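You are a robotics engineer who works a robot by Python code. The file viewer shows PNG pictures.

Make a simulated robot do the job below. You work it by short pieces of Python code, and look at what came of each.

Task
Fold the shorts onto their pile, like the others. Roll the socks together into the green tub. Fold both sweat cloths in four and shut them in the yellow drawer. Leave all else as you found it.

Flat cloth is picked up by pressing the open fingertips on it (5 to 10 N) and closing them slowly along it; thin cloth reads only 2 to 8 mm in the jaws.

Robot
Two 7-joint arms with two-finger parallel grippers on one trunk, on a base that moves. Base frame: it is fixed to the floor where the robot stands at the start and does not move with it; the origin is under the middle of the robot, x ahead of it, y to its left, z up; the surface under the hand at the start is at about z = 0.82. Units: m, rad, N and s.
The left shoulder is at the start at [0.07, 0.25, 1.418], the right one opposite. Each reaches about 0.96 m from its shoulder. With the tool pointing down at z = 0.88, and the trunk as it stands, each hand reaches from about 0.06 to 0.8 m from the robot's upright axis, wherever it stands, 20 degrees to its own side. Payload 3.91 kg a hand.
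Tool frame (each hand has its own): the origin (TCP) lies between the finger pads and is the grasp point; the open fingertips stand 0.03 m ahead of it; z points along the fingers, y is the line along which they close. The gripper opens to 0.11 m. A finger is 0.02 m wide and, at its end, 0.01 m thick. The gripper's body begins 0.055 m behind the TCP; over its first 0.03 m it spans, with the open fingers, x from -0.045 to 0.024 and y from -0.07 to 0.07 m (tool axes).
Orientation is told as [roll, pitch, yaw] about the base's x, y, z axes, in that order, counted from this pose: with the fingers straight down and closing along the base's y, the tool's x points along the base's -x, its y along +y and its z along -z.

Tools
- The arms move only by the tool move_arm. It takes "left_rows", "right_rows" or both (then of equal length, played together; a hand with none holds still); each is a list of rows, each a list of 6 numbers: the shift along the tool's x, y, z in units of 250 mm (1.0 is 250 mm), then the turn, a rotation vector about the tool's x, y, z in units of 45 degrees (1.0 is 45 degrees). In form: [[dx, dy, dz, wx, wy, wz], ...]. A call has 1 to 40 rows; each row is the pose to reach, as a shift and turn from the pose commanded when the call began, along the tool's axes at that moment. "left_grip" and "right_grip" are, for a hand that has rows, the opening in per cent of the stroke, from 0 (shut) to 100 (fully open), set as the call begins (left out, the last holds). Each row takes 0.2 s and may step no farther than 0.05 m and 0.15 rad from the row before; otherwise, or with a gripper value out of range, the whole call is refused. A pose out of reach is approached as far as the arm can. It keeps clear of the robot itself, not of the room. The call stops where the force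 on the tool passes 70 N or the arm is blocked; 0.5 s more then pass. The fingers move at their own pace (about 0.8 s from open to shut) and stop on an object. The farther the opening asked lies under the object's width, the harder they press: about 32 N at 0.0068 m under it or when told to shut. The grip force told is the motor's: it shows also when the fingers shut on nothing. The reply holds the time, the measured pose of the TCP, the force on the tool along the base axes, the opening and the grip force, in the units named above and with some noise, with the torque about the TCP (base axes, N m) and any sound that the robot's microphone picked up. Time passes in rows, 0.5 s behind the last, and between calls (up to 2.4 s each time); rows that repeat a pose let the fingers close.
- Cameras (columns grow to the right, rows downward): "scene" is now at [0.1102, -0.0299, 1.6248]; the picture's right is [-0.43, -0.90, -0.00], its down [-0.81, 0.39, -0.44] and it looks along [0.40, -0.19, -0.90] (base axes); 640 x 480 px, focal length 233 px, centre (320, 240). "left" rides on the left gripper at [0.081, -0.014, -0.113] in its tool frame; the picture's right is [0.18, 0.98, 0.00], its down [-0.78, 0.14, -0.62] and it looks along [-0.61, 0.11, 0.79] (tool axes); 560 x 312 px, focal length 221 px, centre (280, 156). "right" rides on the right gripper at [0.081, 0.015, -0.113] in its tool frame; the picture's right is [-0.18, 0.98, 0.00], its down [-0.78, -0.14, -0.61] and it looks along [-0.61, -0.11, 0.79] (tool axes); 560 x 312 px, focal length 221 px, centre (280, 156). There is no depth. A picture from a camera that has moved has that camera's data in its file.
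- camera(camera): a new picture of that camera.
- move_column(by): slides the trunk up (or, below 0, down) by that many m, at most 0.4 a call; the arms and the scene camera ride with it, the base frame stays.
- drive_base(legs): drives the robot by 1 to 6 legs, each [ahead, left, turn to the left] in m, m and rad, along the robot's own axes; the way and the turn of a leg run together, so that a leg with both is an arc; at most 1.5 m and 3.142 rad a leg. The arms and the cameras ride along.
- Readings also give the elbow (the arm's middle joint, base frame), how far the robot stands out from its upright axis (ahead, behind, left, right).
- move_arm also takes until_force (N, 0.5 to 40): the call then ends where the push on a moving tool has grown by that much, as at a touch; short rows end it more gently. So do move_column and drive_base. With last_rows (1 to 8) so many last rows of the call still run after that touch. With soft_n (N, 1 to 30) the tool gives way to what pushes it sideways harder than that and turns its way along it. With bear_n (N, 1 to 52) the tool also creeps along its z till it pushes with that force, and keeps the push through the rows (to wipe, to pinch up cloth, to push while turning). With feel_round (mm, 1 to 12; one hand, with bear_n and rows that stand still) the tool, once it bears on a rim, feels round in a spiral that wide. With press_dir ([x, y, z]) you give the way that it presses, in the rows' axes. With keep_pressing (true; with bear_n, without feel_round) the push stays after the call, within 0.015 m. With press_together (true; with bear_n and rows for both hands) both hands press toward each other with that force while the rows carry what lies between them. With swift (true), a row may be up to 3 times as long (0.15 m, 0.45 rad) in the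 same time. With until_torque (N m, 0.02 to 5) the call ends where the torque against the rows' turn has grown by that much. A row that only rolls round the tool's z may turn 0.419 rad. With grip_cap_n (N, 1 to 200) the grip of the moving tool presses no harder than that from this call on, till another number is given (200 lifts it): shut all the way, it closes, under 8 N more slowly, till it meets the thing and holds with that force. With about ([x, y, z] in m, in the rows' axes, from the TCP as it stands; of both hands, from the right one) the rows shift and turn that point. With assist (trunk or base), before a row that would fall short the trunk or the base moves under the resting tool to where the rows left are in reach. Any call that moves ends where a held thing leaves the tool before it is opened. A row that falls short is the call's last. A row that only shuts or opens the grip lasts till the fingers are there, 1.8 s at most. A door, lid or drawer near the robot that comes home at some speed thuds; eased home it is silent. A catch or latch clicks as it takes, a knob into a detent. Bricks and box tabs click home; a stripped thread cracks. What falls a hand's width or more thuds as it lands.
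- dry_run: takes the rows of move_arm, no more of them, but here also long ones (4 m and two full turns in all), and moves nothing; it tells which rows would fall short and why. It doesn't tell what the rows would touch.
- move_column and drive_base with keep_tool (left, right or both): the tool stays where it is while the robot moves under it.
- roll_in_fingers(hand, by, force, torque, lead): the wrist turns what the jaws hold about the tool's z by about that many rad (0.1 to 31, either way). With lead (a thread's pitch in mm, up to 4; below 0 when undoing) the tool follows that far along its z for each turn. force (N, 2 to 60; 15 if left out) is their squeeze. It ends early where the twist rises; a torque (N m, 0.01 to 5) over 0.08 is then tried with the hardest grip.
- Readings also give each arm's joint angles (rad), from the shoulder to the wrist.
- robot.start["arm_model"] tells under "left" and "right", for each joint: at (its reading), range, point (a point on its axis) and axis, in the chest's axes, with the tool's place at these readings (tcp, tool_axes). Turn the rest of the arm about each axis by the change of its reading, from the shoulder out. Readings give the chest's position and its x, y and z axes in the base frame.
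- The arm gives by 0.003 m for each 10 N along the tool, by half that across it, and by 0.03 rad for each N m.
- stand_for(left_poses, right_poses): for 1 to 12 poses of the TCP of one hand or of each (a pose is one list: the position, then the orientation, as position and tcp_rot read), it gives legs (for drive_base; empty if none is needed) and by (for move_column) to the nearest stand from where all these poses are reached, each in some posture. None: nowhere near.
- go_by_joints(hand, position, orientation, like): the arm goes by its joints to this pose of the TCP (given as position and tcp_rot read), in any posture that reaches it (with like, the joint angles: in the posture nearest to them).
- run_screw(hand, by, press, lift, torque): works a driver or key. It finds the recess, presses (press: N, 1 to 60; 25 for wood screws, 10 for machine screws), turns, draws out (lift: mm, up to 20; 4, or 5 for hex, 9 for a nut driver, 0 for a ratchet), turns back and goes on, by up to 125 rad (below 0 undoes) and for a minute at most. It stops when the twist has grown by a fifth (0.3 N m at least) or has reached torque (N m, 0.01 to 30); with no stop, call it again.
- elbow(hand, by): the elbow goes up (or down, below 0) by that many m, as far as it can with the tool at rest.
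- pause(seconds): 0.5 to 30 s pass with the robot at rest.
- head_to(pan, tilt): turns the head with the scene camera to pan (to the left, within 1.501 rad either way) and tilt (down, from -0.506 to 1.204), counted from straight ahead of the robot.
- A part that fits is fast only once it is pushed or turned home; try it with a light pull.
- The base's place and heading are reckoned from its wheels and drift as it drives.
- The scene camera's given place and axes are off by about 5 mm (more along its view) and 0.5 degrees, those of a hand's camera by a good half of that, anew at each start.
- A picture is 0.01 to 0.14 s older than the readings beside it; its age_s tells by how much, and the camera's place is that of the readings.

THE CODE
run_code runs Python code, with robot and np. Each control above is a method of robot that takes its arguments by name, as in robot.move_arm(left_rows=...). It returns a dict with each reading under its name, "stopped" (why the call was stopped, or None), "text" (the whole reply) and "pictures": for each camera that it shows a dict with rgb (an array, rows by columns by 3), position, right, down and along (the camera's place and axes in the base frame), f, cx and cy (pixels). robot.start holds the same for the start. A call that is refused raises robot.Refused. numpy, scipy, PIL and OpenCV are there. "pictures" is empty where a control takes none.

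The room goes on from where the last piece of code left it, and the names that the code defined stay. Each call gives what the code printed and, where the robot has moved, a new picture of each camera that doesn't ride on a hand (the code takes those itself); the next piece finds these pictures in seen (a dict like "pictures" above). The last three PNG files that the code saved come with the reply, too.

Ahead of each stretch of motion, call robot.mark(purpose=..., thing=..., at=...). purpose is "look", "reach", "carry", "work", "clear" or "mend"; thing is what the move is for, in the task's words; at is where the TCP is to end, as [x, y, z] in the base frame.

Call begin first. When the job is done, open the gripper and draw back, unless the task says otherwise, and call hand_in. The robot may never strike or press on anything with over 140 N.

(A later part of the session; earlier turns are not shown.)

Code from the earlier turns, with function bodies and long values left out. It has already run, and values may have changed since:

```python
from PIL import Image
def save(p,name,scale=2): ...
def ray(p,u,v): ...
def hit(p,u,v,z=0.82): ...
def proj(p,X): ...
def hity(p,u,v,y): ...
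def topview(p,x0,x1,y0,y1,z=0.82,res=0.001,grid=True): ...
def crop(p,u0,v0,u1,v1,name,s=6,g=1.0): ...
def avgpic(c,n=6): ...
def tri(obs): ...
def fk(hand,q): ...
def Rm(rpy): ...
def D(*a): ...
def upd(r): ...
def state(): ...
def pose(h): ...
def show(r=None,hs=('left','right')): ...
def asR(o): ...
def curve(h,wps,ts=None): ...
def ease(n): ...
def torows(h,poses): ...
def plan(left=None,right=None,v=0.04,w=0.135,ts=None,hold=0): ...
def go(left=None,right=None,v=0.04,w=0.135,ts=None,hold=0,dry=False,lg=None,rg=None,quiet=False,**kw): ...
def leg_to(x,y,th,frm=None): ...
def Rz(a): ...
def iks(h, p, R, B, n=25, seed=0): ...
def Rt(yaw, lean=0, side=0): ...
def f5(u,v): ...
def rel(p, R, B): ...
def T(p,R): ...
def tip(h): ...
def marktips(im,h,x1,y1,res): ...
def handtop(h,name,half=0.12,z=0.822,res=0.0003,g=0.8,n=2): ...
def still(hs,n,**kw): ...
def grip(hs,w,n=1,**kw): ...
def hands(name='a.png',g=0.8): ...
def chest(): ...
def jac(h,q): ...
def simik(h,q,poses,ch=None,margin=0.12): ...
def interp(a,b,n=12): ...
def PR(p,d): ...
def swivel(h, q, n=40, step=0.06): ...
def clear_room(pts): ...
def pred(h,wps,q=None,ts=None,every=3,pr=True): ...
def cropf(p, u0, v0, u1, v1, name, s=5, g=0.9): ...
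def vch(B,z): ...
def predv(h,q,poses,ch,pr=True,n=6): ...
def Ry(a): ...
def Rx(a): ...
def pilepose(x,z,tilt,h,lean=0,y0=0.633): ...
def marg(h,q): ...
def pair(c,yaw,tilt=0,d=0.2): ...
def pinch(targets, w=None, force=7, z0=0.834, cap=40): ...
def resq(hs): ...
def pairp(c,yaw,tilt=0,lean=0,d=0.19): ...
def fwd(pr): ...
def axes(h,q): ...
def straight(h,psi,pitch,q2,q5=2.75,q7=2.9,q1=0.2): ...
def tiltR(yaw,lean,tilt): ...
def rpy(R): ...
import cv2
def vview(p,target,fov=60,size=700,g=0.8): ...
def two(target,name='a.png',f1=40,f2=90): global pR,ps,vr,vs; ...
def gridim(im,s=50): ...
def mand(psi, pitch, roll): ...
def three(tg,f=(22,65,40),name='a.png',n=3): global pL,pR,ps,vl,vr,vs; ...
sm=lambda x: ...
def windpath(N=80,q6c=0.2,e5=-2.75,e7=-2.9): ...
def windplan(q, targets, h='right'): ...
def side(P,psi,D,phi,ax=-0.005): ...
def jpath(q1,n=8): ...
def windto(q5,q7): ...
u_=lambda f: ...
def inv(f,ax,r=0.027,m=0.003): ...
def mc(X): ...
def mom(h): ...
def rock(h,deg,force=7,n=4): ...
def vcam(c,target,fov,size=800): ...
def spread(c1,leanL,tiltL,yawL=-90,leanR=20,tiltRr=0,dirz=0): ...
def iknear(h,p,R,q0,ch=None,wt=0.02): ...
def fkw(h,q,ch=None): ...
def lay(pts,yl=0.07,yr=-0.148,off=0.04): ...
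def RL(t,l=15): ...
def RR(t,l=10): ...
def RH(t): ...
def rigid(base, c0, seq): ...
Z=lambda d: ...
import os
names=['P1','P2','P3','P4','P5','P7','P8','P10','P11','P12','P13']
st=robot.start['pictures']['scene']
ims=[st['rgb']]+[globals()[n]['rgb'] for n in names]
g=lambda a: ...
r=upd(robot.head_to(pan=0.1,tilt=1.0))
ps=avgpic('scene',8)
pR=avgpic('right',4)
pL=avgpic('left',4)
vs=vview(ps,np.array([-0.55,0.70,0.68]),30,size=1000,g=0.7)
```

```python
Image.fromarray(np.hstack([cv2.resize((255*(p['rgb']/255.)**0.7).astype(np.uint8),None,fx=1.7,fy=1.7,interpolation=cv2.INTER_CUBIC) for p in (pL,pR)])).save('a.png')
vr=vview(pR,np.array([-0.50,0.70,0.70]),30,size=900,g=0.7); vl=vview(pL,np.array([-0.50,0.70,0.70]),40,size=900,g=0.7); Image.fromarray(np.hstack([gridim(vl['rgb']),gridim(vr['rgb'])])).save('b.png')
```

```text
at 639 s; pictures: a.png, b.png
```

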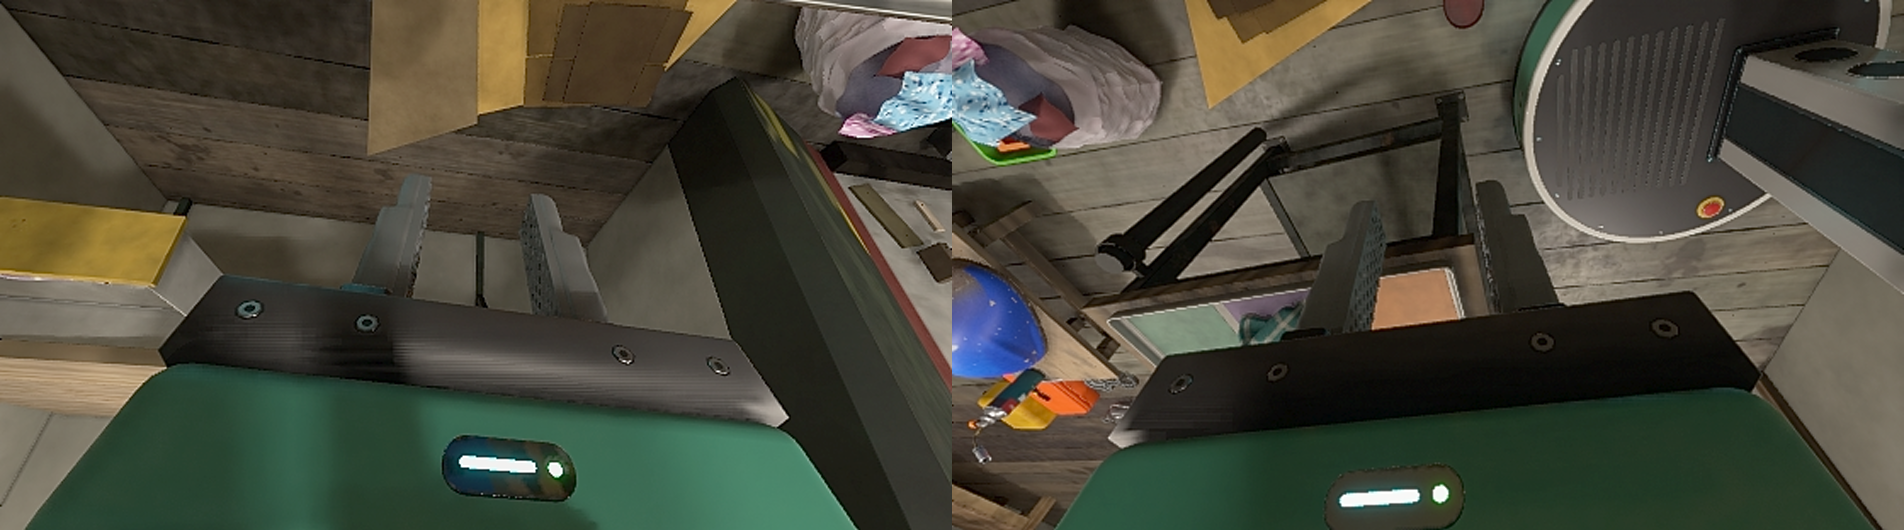

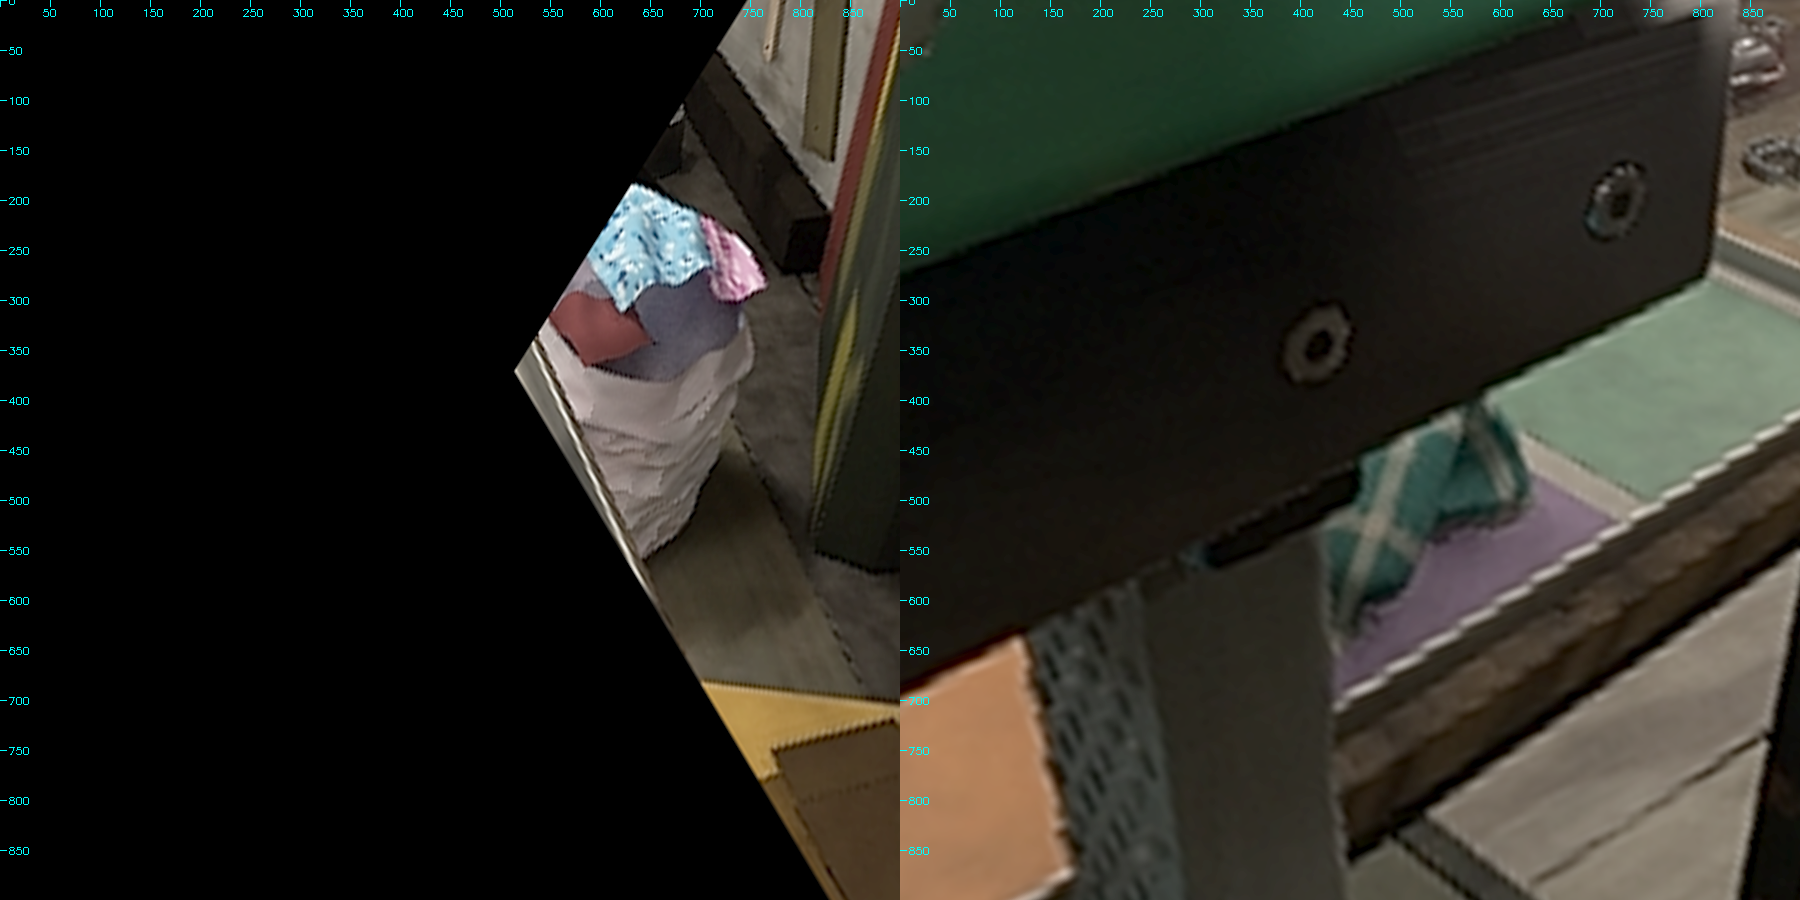

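```python
vs=vview(ps,np.array([-0.55,0.70,0.68]),30,size=1000,g=0.7)
print('tray far right corner',tri([(vs,712,158),(pR,1108/1.7,317/1.7)]) if False else tri([(vs,712,158),(pR,(1108-952)/1.7,317/1.7)]))
print('tray near right',tri([(vs,648,876),(pR,(1457-952)/1.7,268/1.7)]))
print('pad corner',tri([(vs,678,388),(vr,715,520)]))
for z in (0.68,0.70,0.72): print(z,hit(vs,550,430,z).round(3),hit(vs,560,372,z).round(3),hit(vs,630,520,z).round(3))
for cz,dy in ((1.434,0),(1.33,0),(1.30,0),(1.36,0.06)):
  for lean in (0,15,30):
    ch=vch((-0.4667,0.051+dy,1.557),cz); p,R_=T((-0.50,0.70,0.69),Rt(90,lean)); q,e=iknear('left',p,R_,[0.7,0.2,-0.9,1.0,0.3,-1.2,0.6],ch); print(cz,dy,lean,q.round(2),'%.3f'%e)
```

```text
tray far right corner (array([-0.4541,  0.9837,  0.6556]), [array([-10. ,  11.4]), array([-5.3,  0.3])])
tray near right (array([-0.4362,  0.4726,  0.6767]), [array([ 2.4, 25.6]), array([-6.2,  3.3])])
pad corner (array([-0.4573,  0.7955,  0.6574]), [array([-8.7, 15.4]), array([ 27.1, -17. ])])
0.68 [-0.527  0.752  0.68 ] [-0.526  0.794  0.68 ] [-0.472  0.698  0.68 ]
0.7 [-0.526  0.74   0.7  ] [-0.525  0.781  0.7  ] [-0.472  0.687  0.7  ]
0.72 [-0.525  0.728  0.72 ] [-0.524  0.769  0.72 ] [-0.472  0.676  0.72 ]
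1.434 0 0 [ 0.79 -0.22 -0.79  0.1   0.52 -0.86  0.4 ] 0.035
1.434 0 15 [ 0.74 -0.24 -0.86  0.1   0.37 -0.63  0.57] 0.004
1.434 0 30 [ 0.57 -0.09 -0.97  0.49 -0.03 -0.59  1.01] 0.000
1.33 0 0 [ 0.73 -0.08 -0.81  0.61  0.49 -1.25  0.54] 0.000
1.33 0 15 [ 0.6   0.04 -0.89  0.92  0.31 -1.13  0.73] 0.000
1.33 0 30 [ 0.5   0.09 -0.93  1.06  0.04 -0.98  0.93] 0.000
1.3 0 0 [ 0.72 -0.03 -0.81  0.76  0.5  -1.35  0.58] 0.000
1.3 0 15 [ 0.6   0.07 -0.89  1.03  0.32 -1.22  0.75] 0.000
1.3 0 30 [ 0.5   0.12 -0.93  1.17  0.06 -1.06  0.91] 0.000
1.36 0.06 0 [ 0.59  0.   -0.86  0.84  0.45 -1.28  0.64] 0.000
1.36 0.06 15 [ 0.48  0.09 -0.93  1.06  0.25 -1.14  0.81] 0.000
1.36 0.06 30 [ 0.38  0.13 -0.96  1.16 -0.06 -0.98  1.  ] 0.000
at 639 s; pictures: none, as the robot has not moved
```

```python
wl=[T((-0.515,0.69,0.90),Rt(85,15))]
o=pred('left',wl,every=5)
robot.mark(purpose='reach',thing='teal sweat cloth',at=[-0.515,0.68,0.82])
r=go(left=wl,lg=0.05)
pL1=avgpic('left',4)
r=upd(robot.move_column(by=-0.115)); show(r,['left','right'])
pL=avgpic('left',6); ps=avgpic('scene',6); pR=avgpic('right',4)
tg=np.array([-0.515,0.72,0.685])
v1=vview(pL1,tg,28,size=900,g=0.65); vl=vview(pL,tg,38,size=900,g=0.65)
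Image.fromarray(np.hstack([gridim(v1['rgb']),gridim(vl['rgb'])])).save('a.png')
```

```text
left [-0.44   0.455  0.891] q [ 0.4   0.37 -1.15  1.73  0.63 -1.2  -0.45] elb [-0.84  0.28  1.09] gap 0.835 err 0.000 0.000
   left [-0.474  0.557  0.908] q [ 0.4   0.29 -0.94  1.62  0.48 -1.3   0.03] elb [-0.81  0.29  1.08] gap 0.841 err 0.000 0.000
   left [-0.508  0.658  0.925] q [ 0.49  0.14 -0.76  1.39  0.31 -1.42  0.48] elb [-0.76  0.32  1.09] gap 0.878 err 0.000 0.000
   left [-0.516  0.682  0.929] q [ 0.53  0.1  -0.72  1.31  0.27 -1.44  0.58] elb [-0.74  0.34  1.1 ] gap 0.892 err 0.000 0.000
t 642.8 stopped None base [-0.4666, 0.051, 1.557] chest z 1.4341 out [0.661, 0.29, 0.36, 0.585]
  left [-0.5171, 0.6798, 0.9278] [ -0.1 -15.   85. ] F [-0.2, 0.1, 0.4] w 0.05 gf 0.1 elb [-0.747, 0.3278, 1.095] q [0.517, 0.106, -0.707, 1.333, 0.26, -1.454, 0.581]
  ["left joints allow a turn about the tool's z of: [4.189, -1.571]", 'stops so far: 5']
t 644.8 stopped None base [-0.4666, 0.051, 1.557] chest z 1.3183 out [0.661, 0.29, 0.361, 0.584]
  left [-0.5183, 0.6806, 0.8141] [ -0.1 -15.   85. ] F [0.7, -0.1, 0.0] w 0.05 gf 0.1 elb [-0.7453, 0.3329, 0.9814] q [0.52, 0.11, -0.712, 1.33, 0.265, -1.45, 0.585]
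  right [-0.2477, 0.4411, 0.7767] [ -3.3  -0.1 178.1] F [0.8, -0.5, 0.4] w 0.04 gf 0.1 elb [0.0304, 0.1921, 1.0172] q [0.218, 0.71, -0.909, 1.932, 0.552, -1.447, -0.632]
  ['stops so far: 5']
at 645 s; pictures: scene, a.png
```

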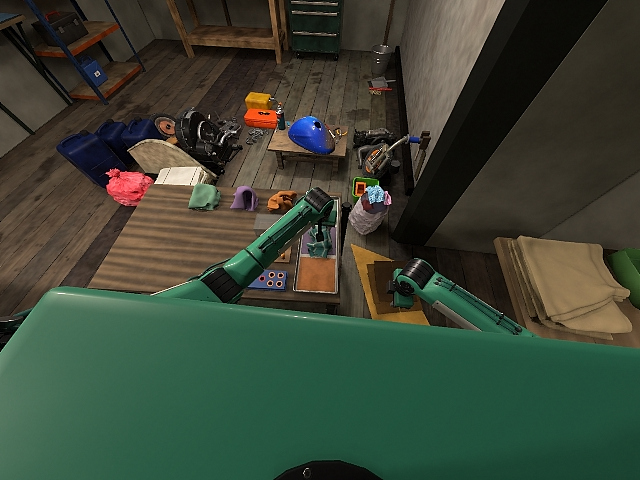

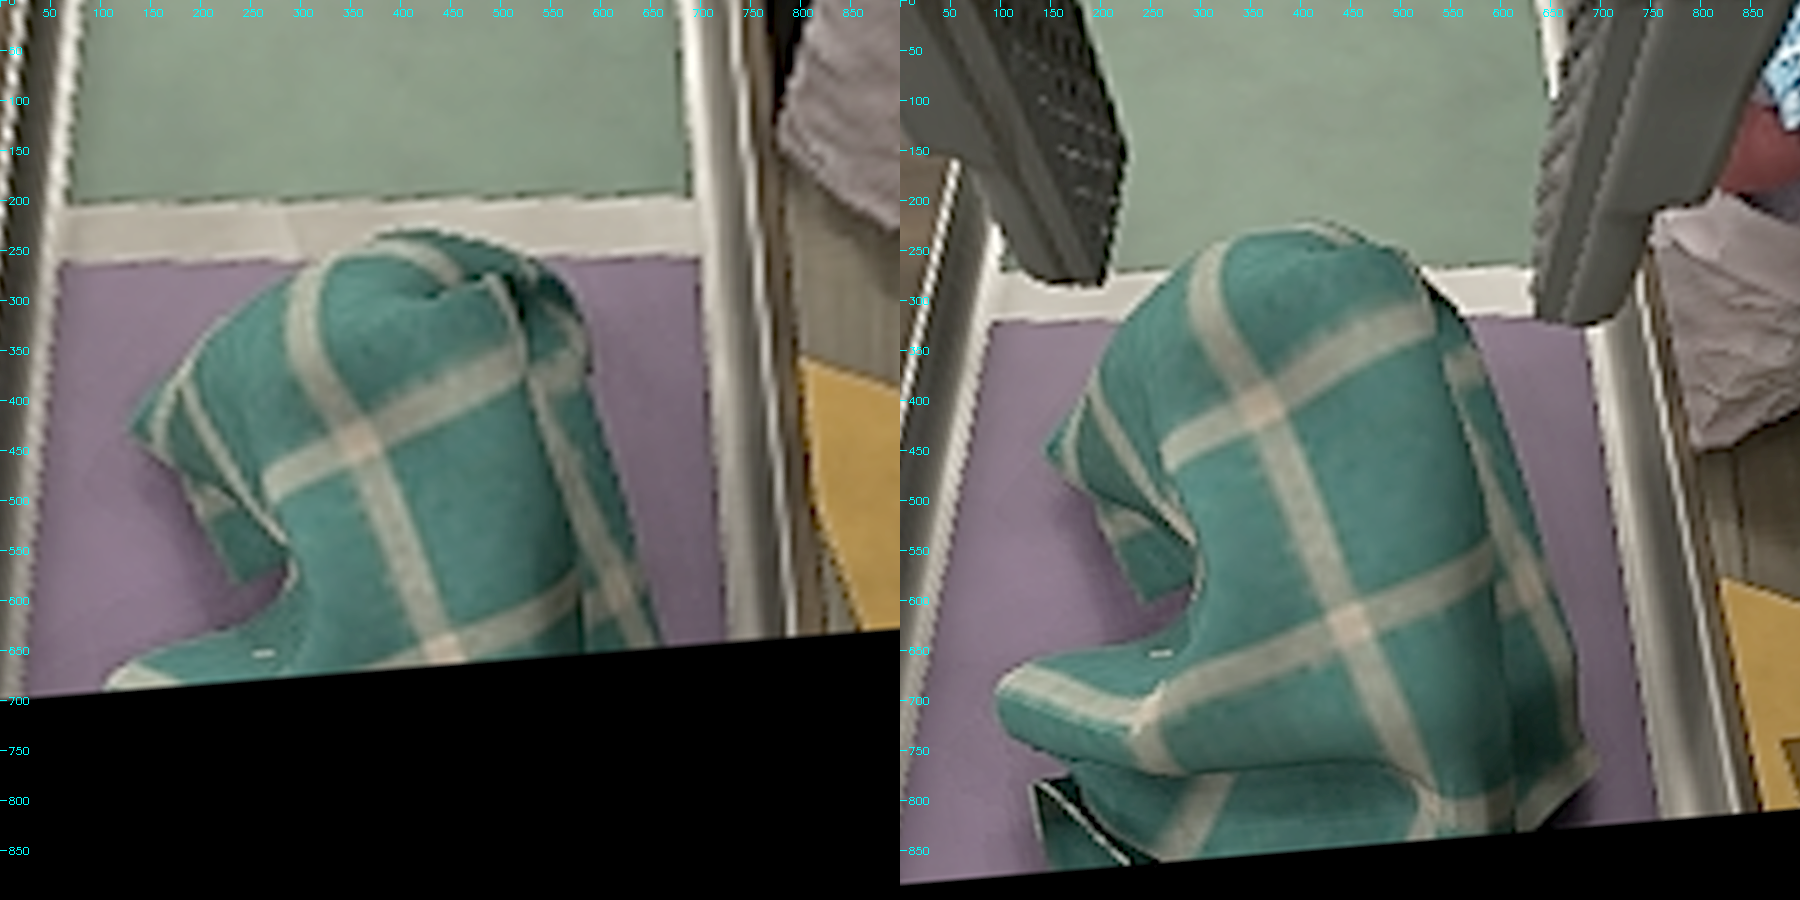

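```python
for n,a,b in [('cross1',(362,438),(362,405)),('cross2',(442,655),(448,622)),('left tip',(132,430),(146,452)),('low corner',(237,583),(247,604)),('left lobe',(105,688),(97,690)),('pad L',(55,263),(93,320)),('pad R',(700,257),(690,325)),('right cross',(622,595),(622,590)),('h1 end',(522,348),(532,315))]:
    print(n,tri([(v1,*a),(vl,*b)]))
vs=vview(ps,np.array([-0.51,0.70,0.685]),14,size=900,g=0.65); vr=vview(pR,np.array([-0.51,0.70,0.685]),30,size=900,g=0.65)
Image.fromarray(np.hstack([gridim(vs['rgb']),gridim(vr['rgb'])])).save('a.png')
Image.fromarray(cv2.resize((255*(pL['rgb']/255.)**0.7).astype(np.uint8),None,fx=2.5,fy=2.5,interpolation=cv2.INTER_CUBIC)).save('b.png')
```

```text
cross1 (array([-0.5305,  0.7082,  0.7159]), [array([ 1.5, -0.1]), array([-1.6,  0.1])])
cross2 (array([-0.5149,  0.6691,  0.7103]), [array([2.7, 0.1]), array([-2.9, -0.1])])
left tip (array([-0.5834,  0.7343,  0.6609]), [array([ 2.9, -1. ]), array([-2.9,  0.9])])
low corner (array([-0.5604,  0.7062,  0.6431]), [array([ 3.8, -1. ]), array([-3.8,  1. ])])
left lobe (array([-0.5825,  0.6748,  0.6671]), [array([ 1.8, -1.1]), array([-2. ,  1.1])])
pad L (array([-0.6079,  0.7842,  0.6459]), [array([ 5.6, -1.7]), array([-5.3,  1.4])])
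pad R (array([-0.4552,  0.7925,  0.6385]), [array([5.5, 1.6]), array([-5.1, -1.3])])
right cross (array([-0.481 ,  0.6925,  0.6784]), [array([-2.4, -0.6]), array([2.5, 0.6])])
h1 end (array([-0.5012,  0.7235,  0.723 ]), [array([4. , 0.5]), array([-4.1, -0.4])])
at 645 s; pictures: a.png, b.png
```

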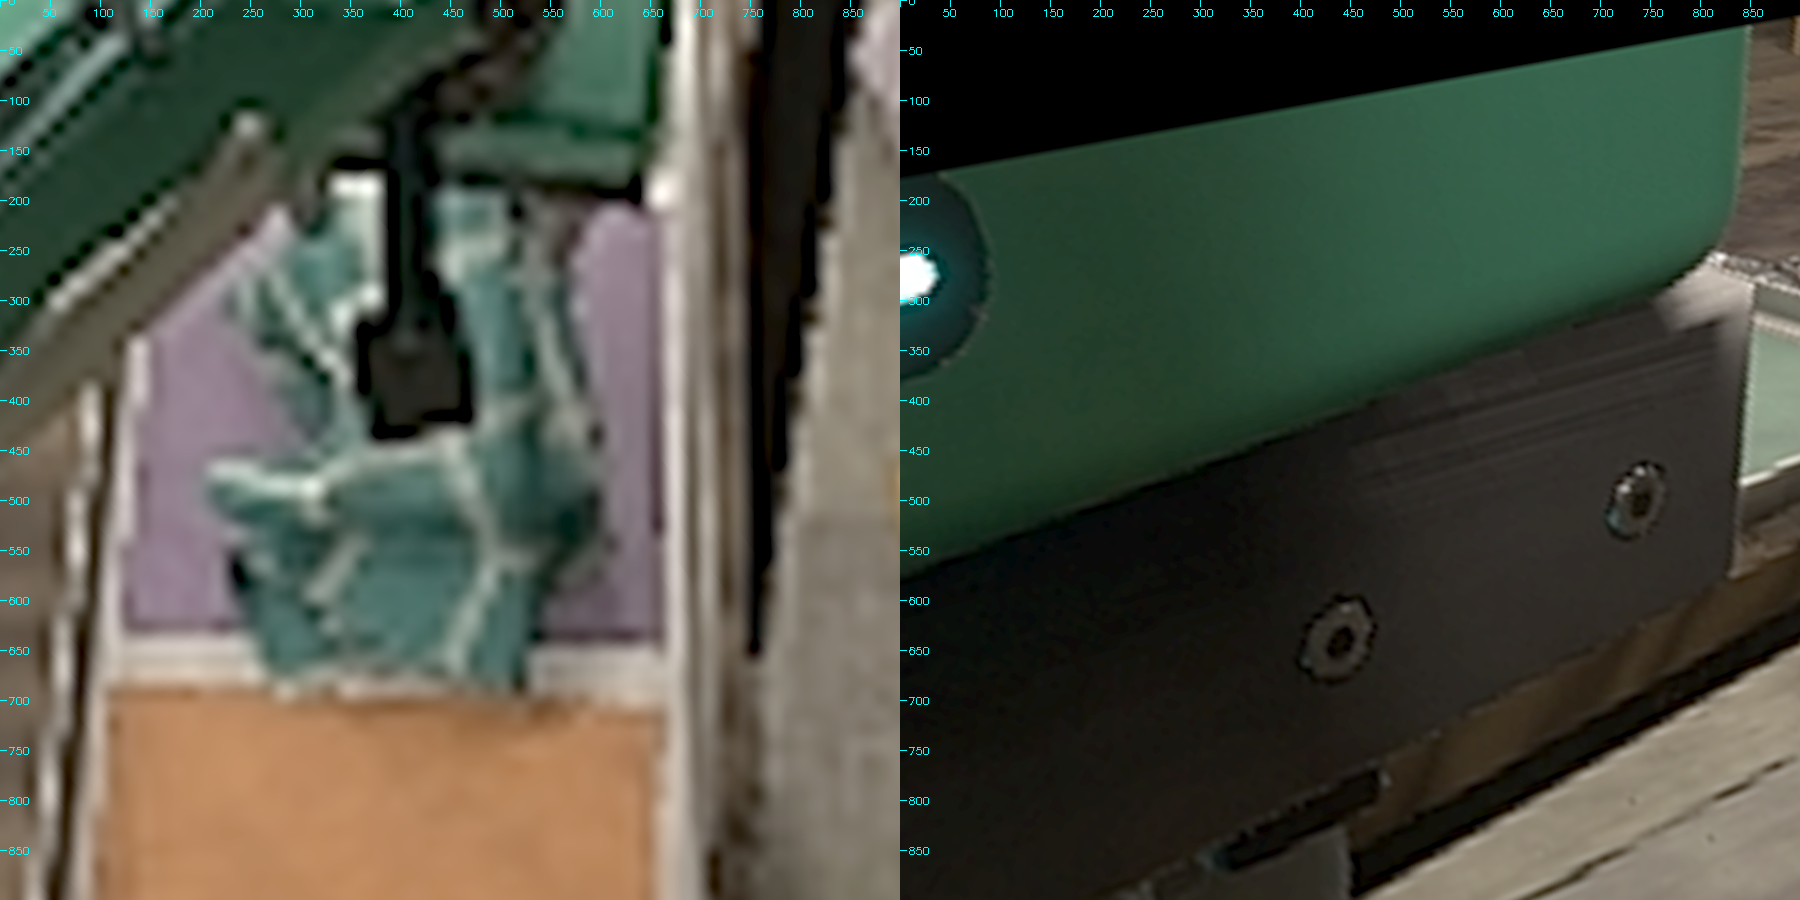

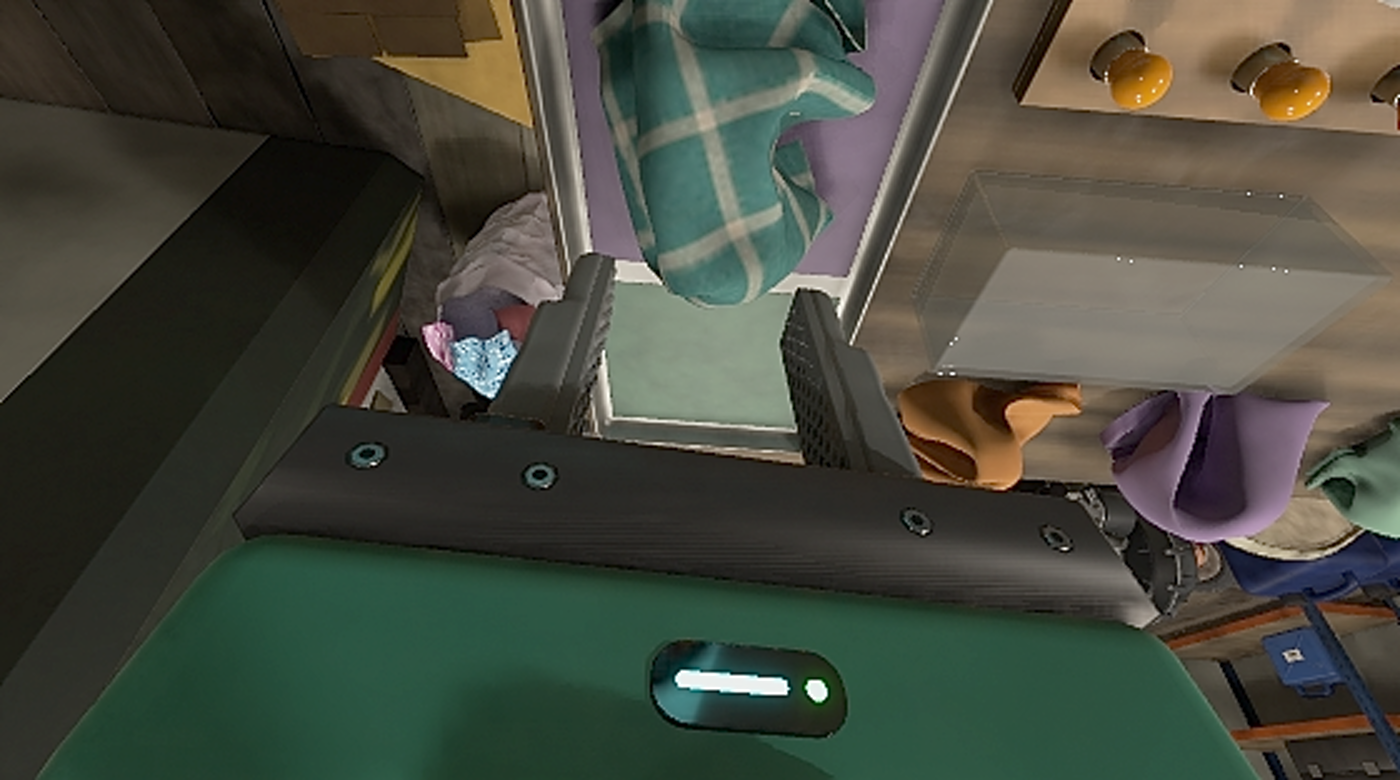

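```python
vl0=vl; pL2=pL
r=go(left=[T((-0.555,0.61,0.765),Rt(85,15))])
pL=avgpic('left',6); ps=avgpic('scene',6)
tg=np.array([-0.54,0.66,0.675])
vl=vview(pL,tg,50,size=900,g=0.6); vs=vview(ps,tg,12,size=900,g=0.65)
Image.fromarray(np.hstack([gridim(vl['rgb']),gridim(vs['rgb'])])).save('a.png')
```

```text
t 645.9 stopped None base [-0.4666, 0.051, 1.557] chest z 1.3183 out [0.585, 0.29, 0.408, 0.584]
  left [-0.5544, 0.6054, 0.7914] [ -0.1 -15.   85. ] F [-0.9, 0.2, -0.9] w 0.05 gf 0.1 elb [-0.7949, 0.2672, 0.9529] q [0.34, 0.229, -0.712, 1.571, 0.239, -1.47, 0.623]
  ["left joints allow a turn about the tool's z of: [4.712, -1.745]", 'stops so far: 5']
at 646 s; pictures: scene, a.png
```

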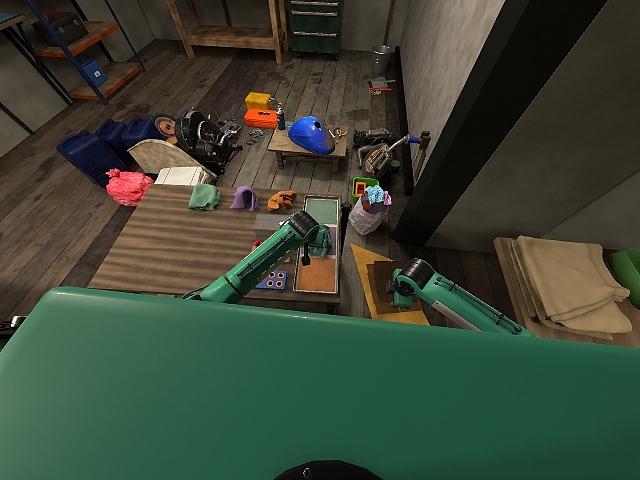

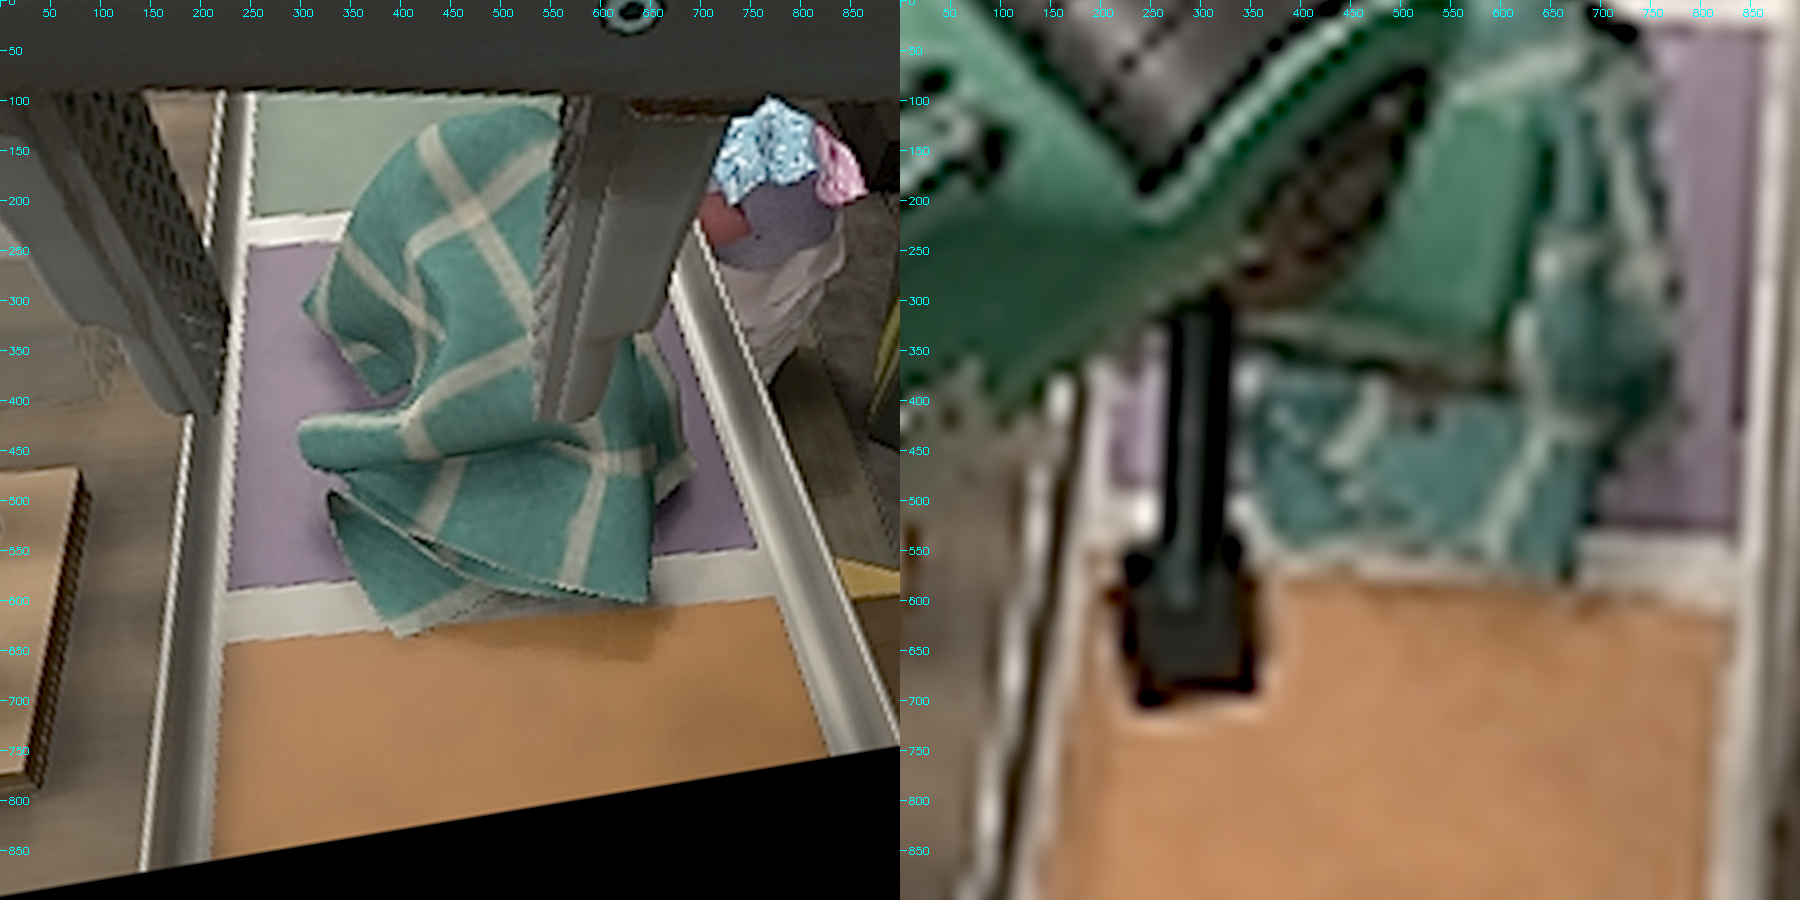

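```python
for n,a,b in [('cross1',(362,405),(472,212)),('apex',(131,780),(330,495)),('lobe cross',(245,722),(412,415)),('stripe top',(322,777),(453,460)),('cross3',(535,812),(600,458)),('right tip',(695,765),(693,465))]:
    print(n,tri([(vl0,*a),(vl,*b)]))
for n,a,b in [('corner',(395,555),(400,636)),('edge stripe',(590,555),(572,588)),('fold end',(672,578),(648,602)),('cross3',(640,422),(600,458))]:
    print(n,tri([(vs,a[0]+0,a[1]+35),(vl,*b)]))
```

```text
cross1 (array([-0.5307,  0.7083,  0.7163]), [array([-2.8, -1.5]), array([1.9, 0.9])])
apex (array([-0.5749,  0.6609,  0.6563]), [array([3.2, 1.7]), array([-2.2, -1.1])])
lobe cross (array([-0.5494,  0.6599,  0.6901]), [array([-2.5, -1.3]), array([1.7, 0.8])])
stripe top (array([-0.5381,  0.6567,  0.6739]), [array([-6.8, -3.3]), array([4.7, 1.9])])
cross3 (array([-0.5006,  0.6477,  0.6834]), [array([-7.8, -3.6]), array([5.3, 1.7])])
right tip (array([-0.4661,  0.6684,  0.6515]), [array([-3.5, -1.6]), array([2.4, 0.7])])
corner (array([-0.5593,  0.6897,  0.5295]), [array([-2.2, 28.1]), array([ -1.6, -18.5])])
edge stripe (array([-0.5044,  0.6494,  0.6251]), [array([ 1.4, 19.4]), array([ -4. , -14.8])])
fold end (array([-0.4845,  0.6387,  0.636 ]), [array([-0.8, 25. ]), array([ -3.5, -20.3])])
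cross3 (array([-0.4956,  0.6741,  0.6534]), [array([4.5, 9.4]), array([-4.8, -6.6])])
at 646 s; pictures: none, as the robot has not moved
```

```python
print(hit(vl,648,602,0.672),hit(vl,572,588,0.672),hit(vl,652,470,0.68))
Rg=Rt(88,12)
robot.mark(purpose='reach',thing='teal sweat cloth',at=[-0.507,0.622,0.69])
r=go(left=[T((-0.515,0.618,0.725),Rg),T((-0.507,0.626,0.69),Rg),T((-0.507,0.628,0.660),Rg)],v=0.025)
if not r['stopped']:
    r=grip(('left',),0,n=1,grip_cap_n=200); show(r,['left'])
pL=avgpic('left',3)
Image.fromarray(cv2.resize((255*(pL['rgb']/255.)**0.7).astype(np.uint8),None,fx=2.5,fy=2.5,interpolation=cv2.INTER_CUBIC)).save('b.png')
```

```text
[-0.4943  0.6121  0.672 ] [-0.5123  0.6171  0.672 ] [-0.4881  0.6463  0.68  ]
t 647.7 stopped None base [-0.4667, 0.051, 1.557] chest z 1.3183 out [0.602, 0.29, 0.345, 0.584]
  left [-0.5093, 0.6192, 0.6909] [  0.1 -12.   87.8] F [0.3, 0.7, 0.1] w 0.05 gf 0.0 elb [-0.7285, 0.2862, 0.9557] q [0.386, 0.065, -0.744, 1.157, 0.178, -1.243, 0.649]
  ["left joints allow a turn about the tool's z of: [4.363, -1.396]", 'stops so far: 5']
t 648.5 stopped None base [-0.4666, 0.051, 1.557] chest z 1.3183 out [0.602, 0.29, 0.345, 0.584]
  left [-0.5095, 0.6187, 0.6913] [  0.2 -11.9  87.8] F [-0.8, 0.6, 0.1] w 0.0019 gf 32.2 elb [-0.7285, 0.2862, 0.9557] q [0.386, 0.065, -0.744, 1.159, 0.178, -1.246, 0.649]
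  ["left joints allow a turn about the tool's z of: [4.363, -1.396]", 'stops so far: 5']
at 649 s; pictures: scene, b.png
```

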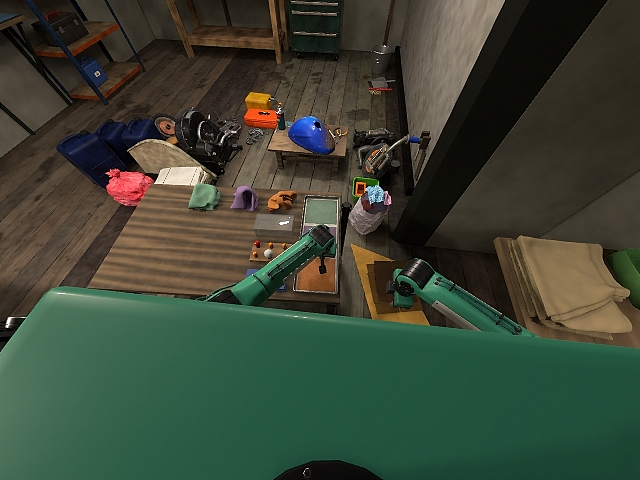

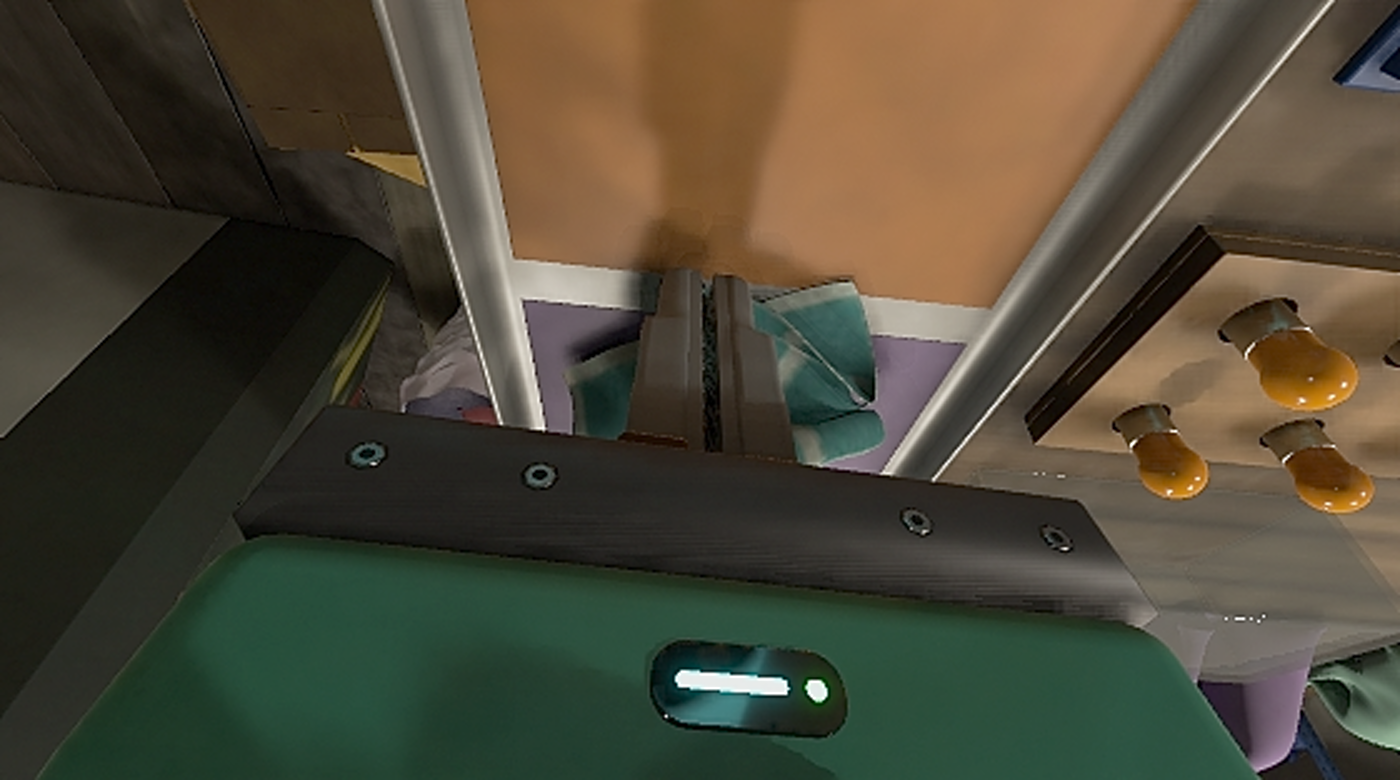

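```python
robot.mark(purpose='carry',thing='teal sweat cloth',at=[-0.50,0.60,1.10])
wl=[T((-0.507,0.635,0.72),Rg),T((-0.507,0.65,0.82),Rt(88,18)),T((-0.505,0.64,0.92),Rt(88,28)),T((-0.50,0.61,1.02),Rt(88,38))]
o=pred('left',wl,every=9)
r=go(left=wl,v=0.035)
pL=avgpic('left',2)
Image.fromarray(cv2.resize((255*(pL['rgb']/255.)**0.7).astype(np.uint8),None,fx=2.5,fy=2.5,interpolation=cv2.INTER_CUBIC)).save('b.png')
```

```text
left [-0.508  0.622  0.71 ] q [ 0.4   0.07 -0.74  1.2   0.18 -1.3   0.65] elb [-0.73  0.29  0.95] gap 0.846 err 0.000 0.000
   left [-0.502  0.598  1.03 ] q [ 0.48  0.15 -0.76  2.03  0.   -1.8   0.76] elb [-0.76  0.32  0.97] gap 0.875 err 0.000 0.000
   left [-0.501  0.592  1.044] q [ 0.49  0.15 -0.77  2.06 -0.01 -1.83  0.76] elb [-0.76  0.32  0.97] gap 0.878 err 0.000 0.000
t 651.3 stopped None base [-0.4666, 0.051, 1.557] chest z 1.3182 out [0.568, 0.29, 0.376, 0.584]
  left [-0.4994, 0.5904, 1.0442] [  0.  -38.2  87.9] F [0.5, -0.3, 0.2] w 0.0019 gf 31.9 elb [-0.761, 0.3208, 0.9751] q [0.487, 0.152, -0.777, 2.075, -0.012, -1.829, 0.766]
  ["left joints allow a turn about the tool's z of: [5.411, -1.047]", 'stops so far: 5']
at 653 s; pictures: scene, b.png
```

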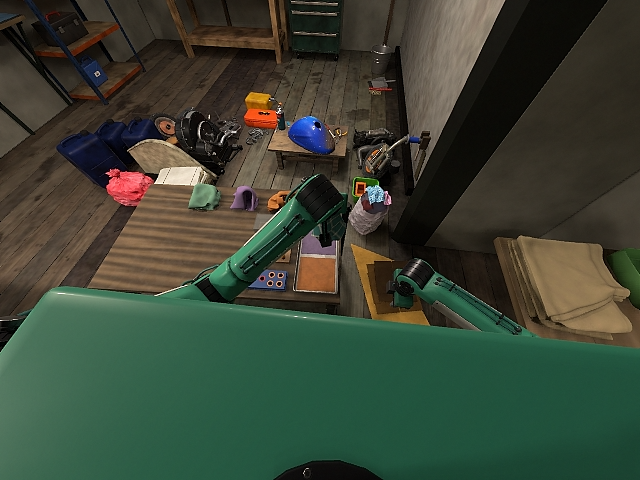

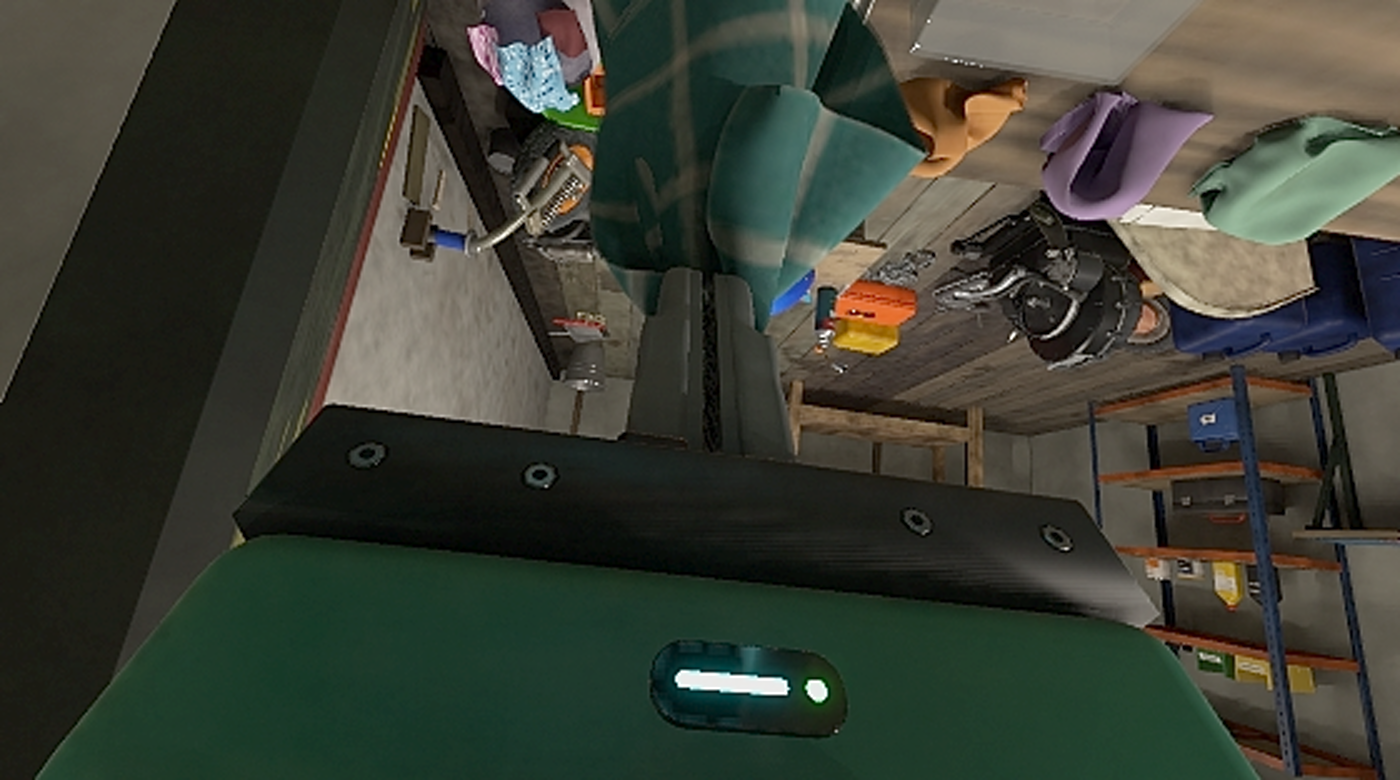

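```python
robot.mark(purpose='carry',thing='teal sweat cloth, to the work table',at=[0.21,0.05,1.17])
r=upd(robot.move_column(by=0.125))
ps=avgpic('scene',4); vs0=vview(ps,np.array([-0.55,0.70,0.68]),34,size=700,g=0.7)
r=upd(robot.drive_base(legs=[leg_to(-0.335,0.03,0.0)])); show(r,['left','right']); print(tip('left'),tip('right'))
ps=avgpic('scene',6)
vs=vview(ps,tip('left')+[0,0,-0.12],34,size=700,g=0.6)
Image.fromarray(np.hstack([vs0['rgb'],gridim(vs['rgb'])])).save('a.png')
```

```text
t 659.9 stopped None base [-0.3393, 0.0261, 0.005] chest z 1.4425 out [0.568, 0.29, 0.378, 0.584]
  left [0.204, 0.07, 1.1685] [  0.1 -38.2  -0.7] F [-0.7, -0.2, -0.7] w 0.0019 gf 32.0 elb [-0.0688, 0.3249, 1.1004] q [0.492, 0.157, -0.782, 2.075, -0.005, -1.831, 0.777]
  right [0.0612, -0.1847, 0.9004] [-3.2 -0.2 89.4] F [-0.5, 0.2, -0.2] w 0.04 gf 0.0 elb [-0.1838, -0.4713, 1.1391] q [0.218, 0.71, -0.909, 1.93, 0.552, -1.447, -0.632]
  ['stops so far: 5']
[0.2225 0.0698 1.1449] [ 0.0629 -0.1846  0.8704]
at 662 s; pictures: scene, a.png
```

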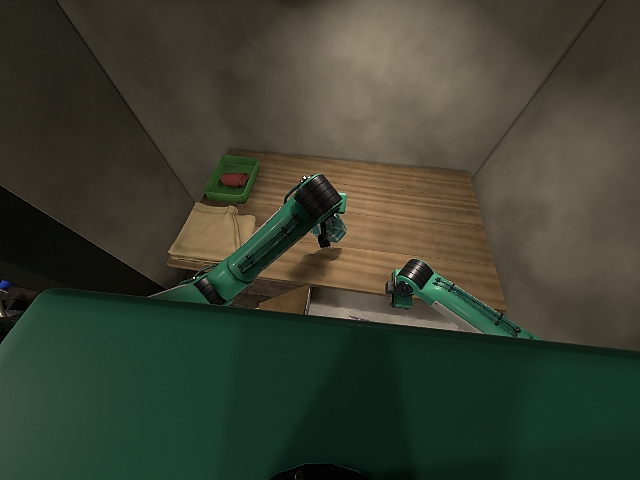

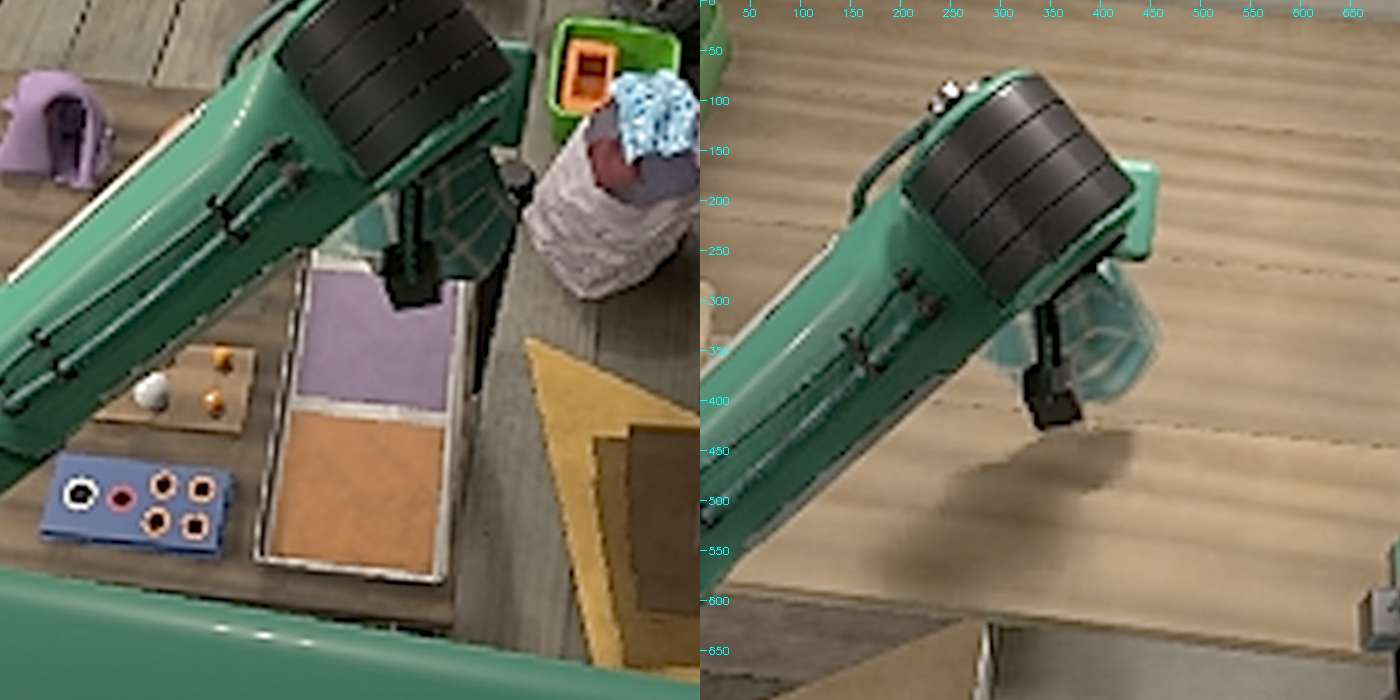

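```python
for wr in ([T((0.10,-0.12,0.94),Rt(70,35)),T((0.15,-0.06,1.0),Rt(55,70))],[T((0.10,-0.12,0.94),Rt(75,35)),T((0.17,-0.07,1.0),Rt(70,65))],[T((0.10,-0.12,0.94),Rt(62,35)),T((0.12,-0.04,1.0),Rt(40,80))]):
    o=pred('right',wr,every=4); print()
```

```text
right [ 0.064 -0.181  0.907] q [ 0.21  0.72 -0.88  1.94  0.59 -1.41 -0.63] elb [-0.18 -0.47  1.14] gap 0.051 err 0.000 0.000
   right [ 0.088 -0.145  0.955] q [ 0.1   0.74 -0.67  1.99  0.87 -1.11 -0.57] elb [-0.22 -0.48  1.14] gap 0.058 err 0.000 0.000
   right [ 0.116 -0.106  0.993] q [-0.04  0.67 -0.54  1.98  1.05 -0.69 -0.65] elb [-0.26 -0.46  1.12] gap 0.091 err 0.000 0.000
   right [ 0.134 -0.083  1.01 ] q [-0.07  0.61 -0.54  1.93  1.24 -0.43 -0.83] elb [-0.27 -0.44  1.11] gap 0.111 err 0.000 0.000

   right [ 0.062 -0.18   0.907] q [ 0.21  0.72 -0.88  1.94  0.6  -1.41 -0.63] elb [-0.19 -0.47  1.14] gap 0.051 err 0.000 0.000
   right [ 0.088 -0.144  0.955] q [ 0.12  0.75 -0.69  1.97  0.93 -1.11 -0.65] elb [-0.21 -0.48  1.14] gap 0.052 err 0.000 0.000
   right [ 0.139 -0.107  1.   ] q [ 0.08  0.68 -0.56  1.87  1.35 -0.81 -0.93] elb [-0.22 -0.46  1.13] gap 0.074 err 0.000 0.000
   right [ 0.161 -0.096  1.013] q [ 0.09  0.62 -0.52  1.81  1.51 -0.76 -1.08] elb [-0.22 -0.45  1.11] gap 0.088 err 0.000 0.000

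   right [ 0.065 -0.181  0.907] q [ 0.21  0.71 -0.88  1.93  0.59 -1.42 -0.62] elb [-0.18 -0.47  1.14] gap 0.052 err 0.000 0.000
   right [ 0.088 -0.148  0.952] q [ 0.08  0.72 -0.66  2.    0.77 -1.13 -0.46] elb [-0.22 -0.48  1.14] gap 0.064 err 0.000 0.000
   right [ 0.095 -0.109  0.983] q [-0.13  0.65 -0.52  2.05  0.74 -0.69 -0.39] elb [-0.29 -0.46  1.12] gap 0.099 err 0.000 0.000
   right [ 0.097 -0.064  1.004] q [-0.26  0.49 -0.53  1.98  0.72 -0.16 -0.47] elb [-0.34 -0.4   1.09] gap 0.151 err 0.000 0.000
   right [ 0.097 -0.059  1.005] q [-0.26  0.48 -0.54  1.96  0.72 -0.09 -0.48] elb [-0.34 -0.4   1.09] gap 0.156 err 0.000 0.000
at 662 s; pictures: none, as the robot has not moved
```

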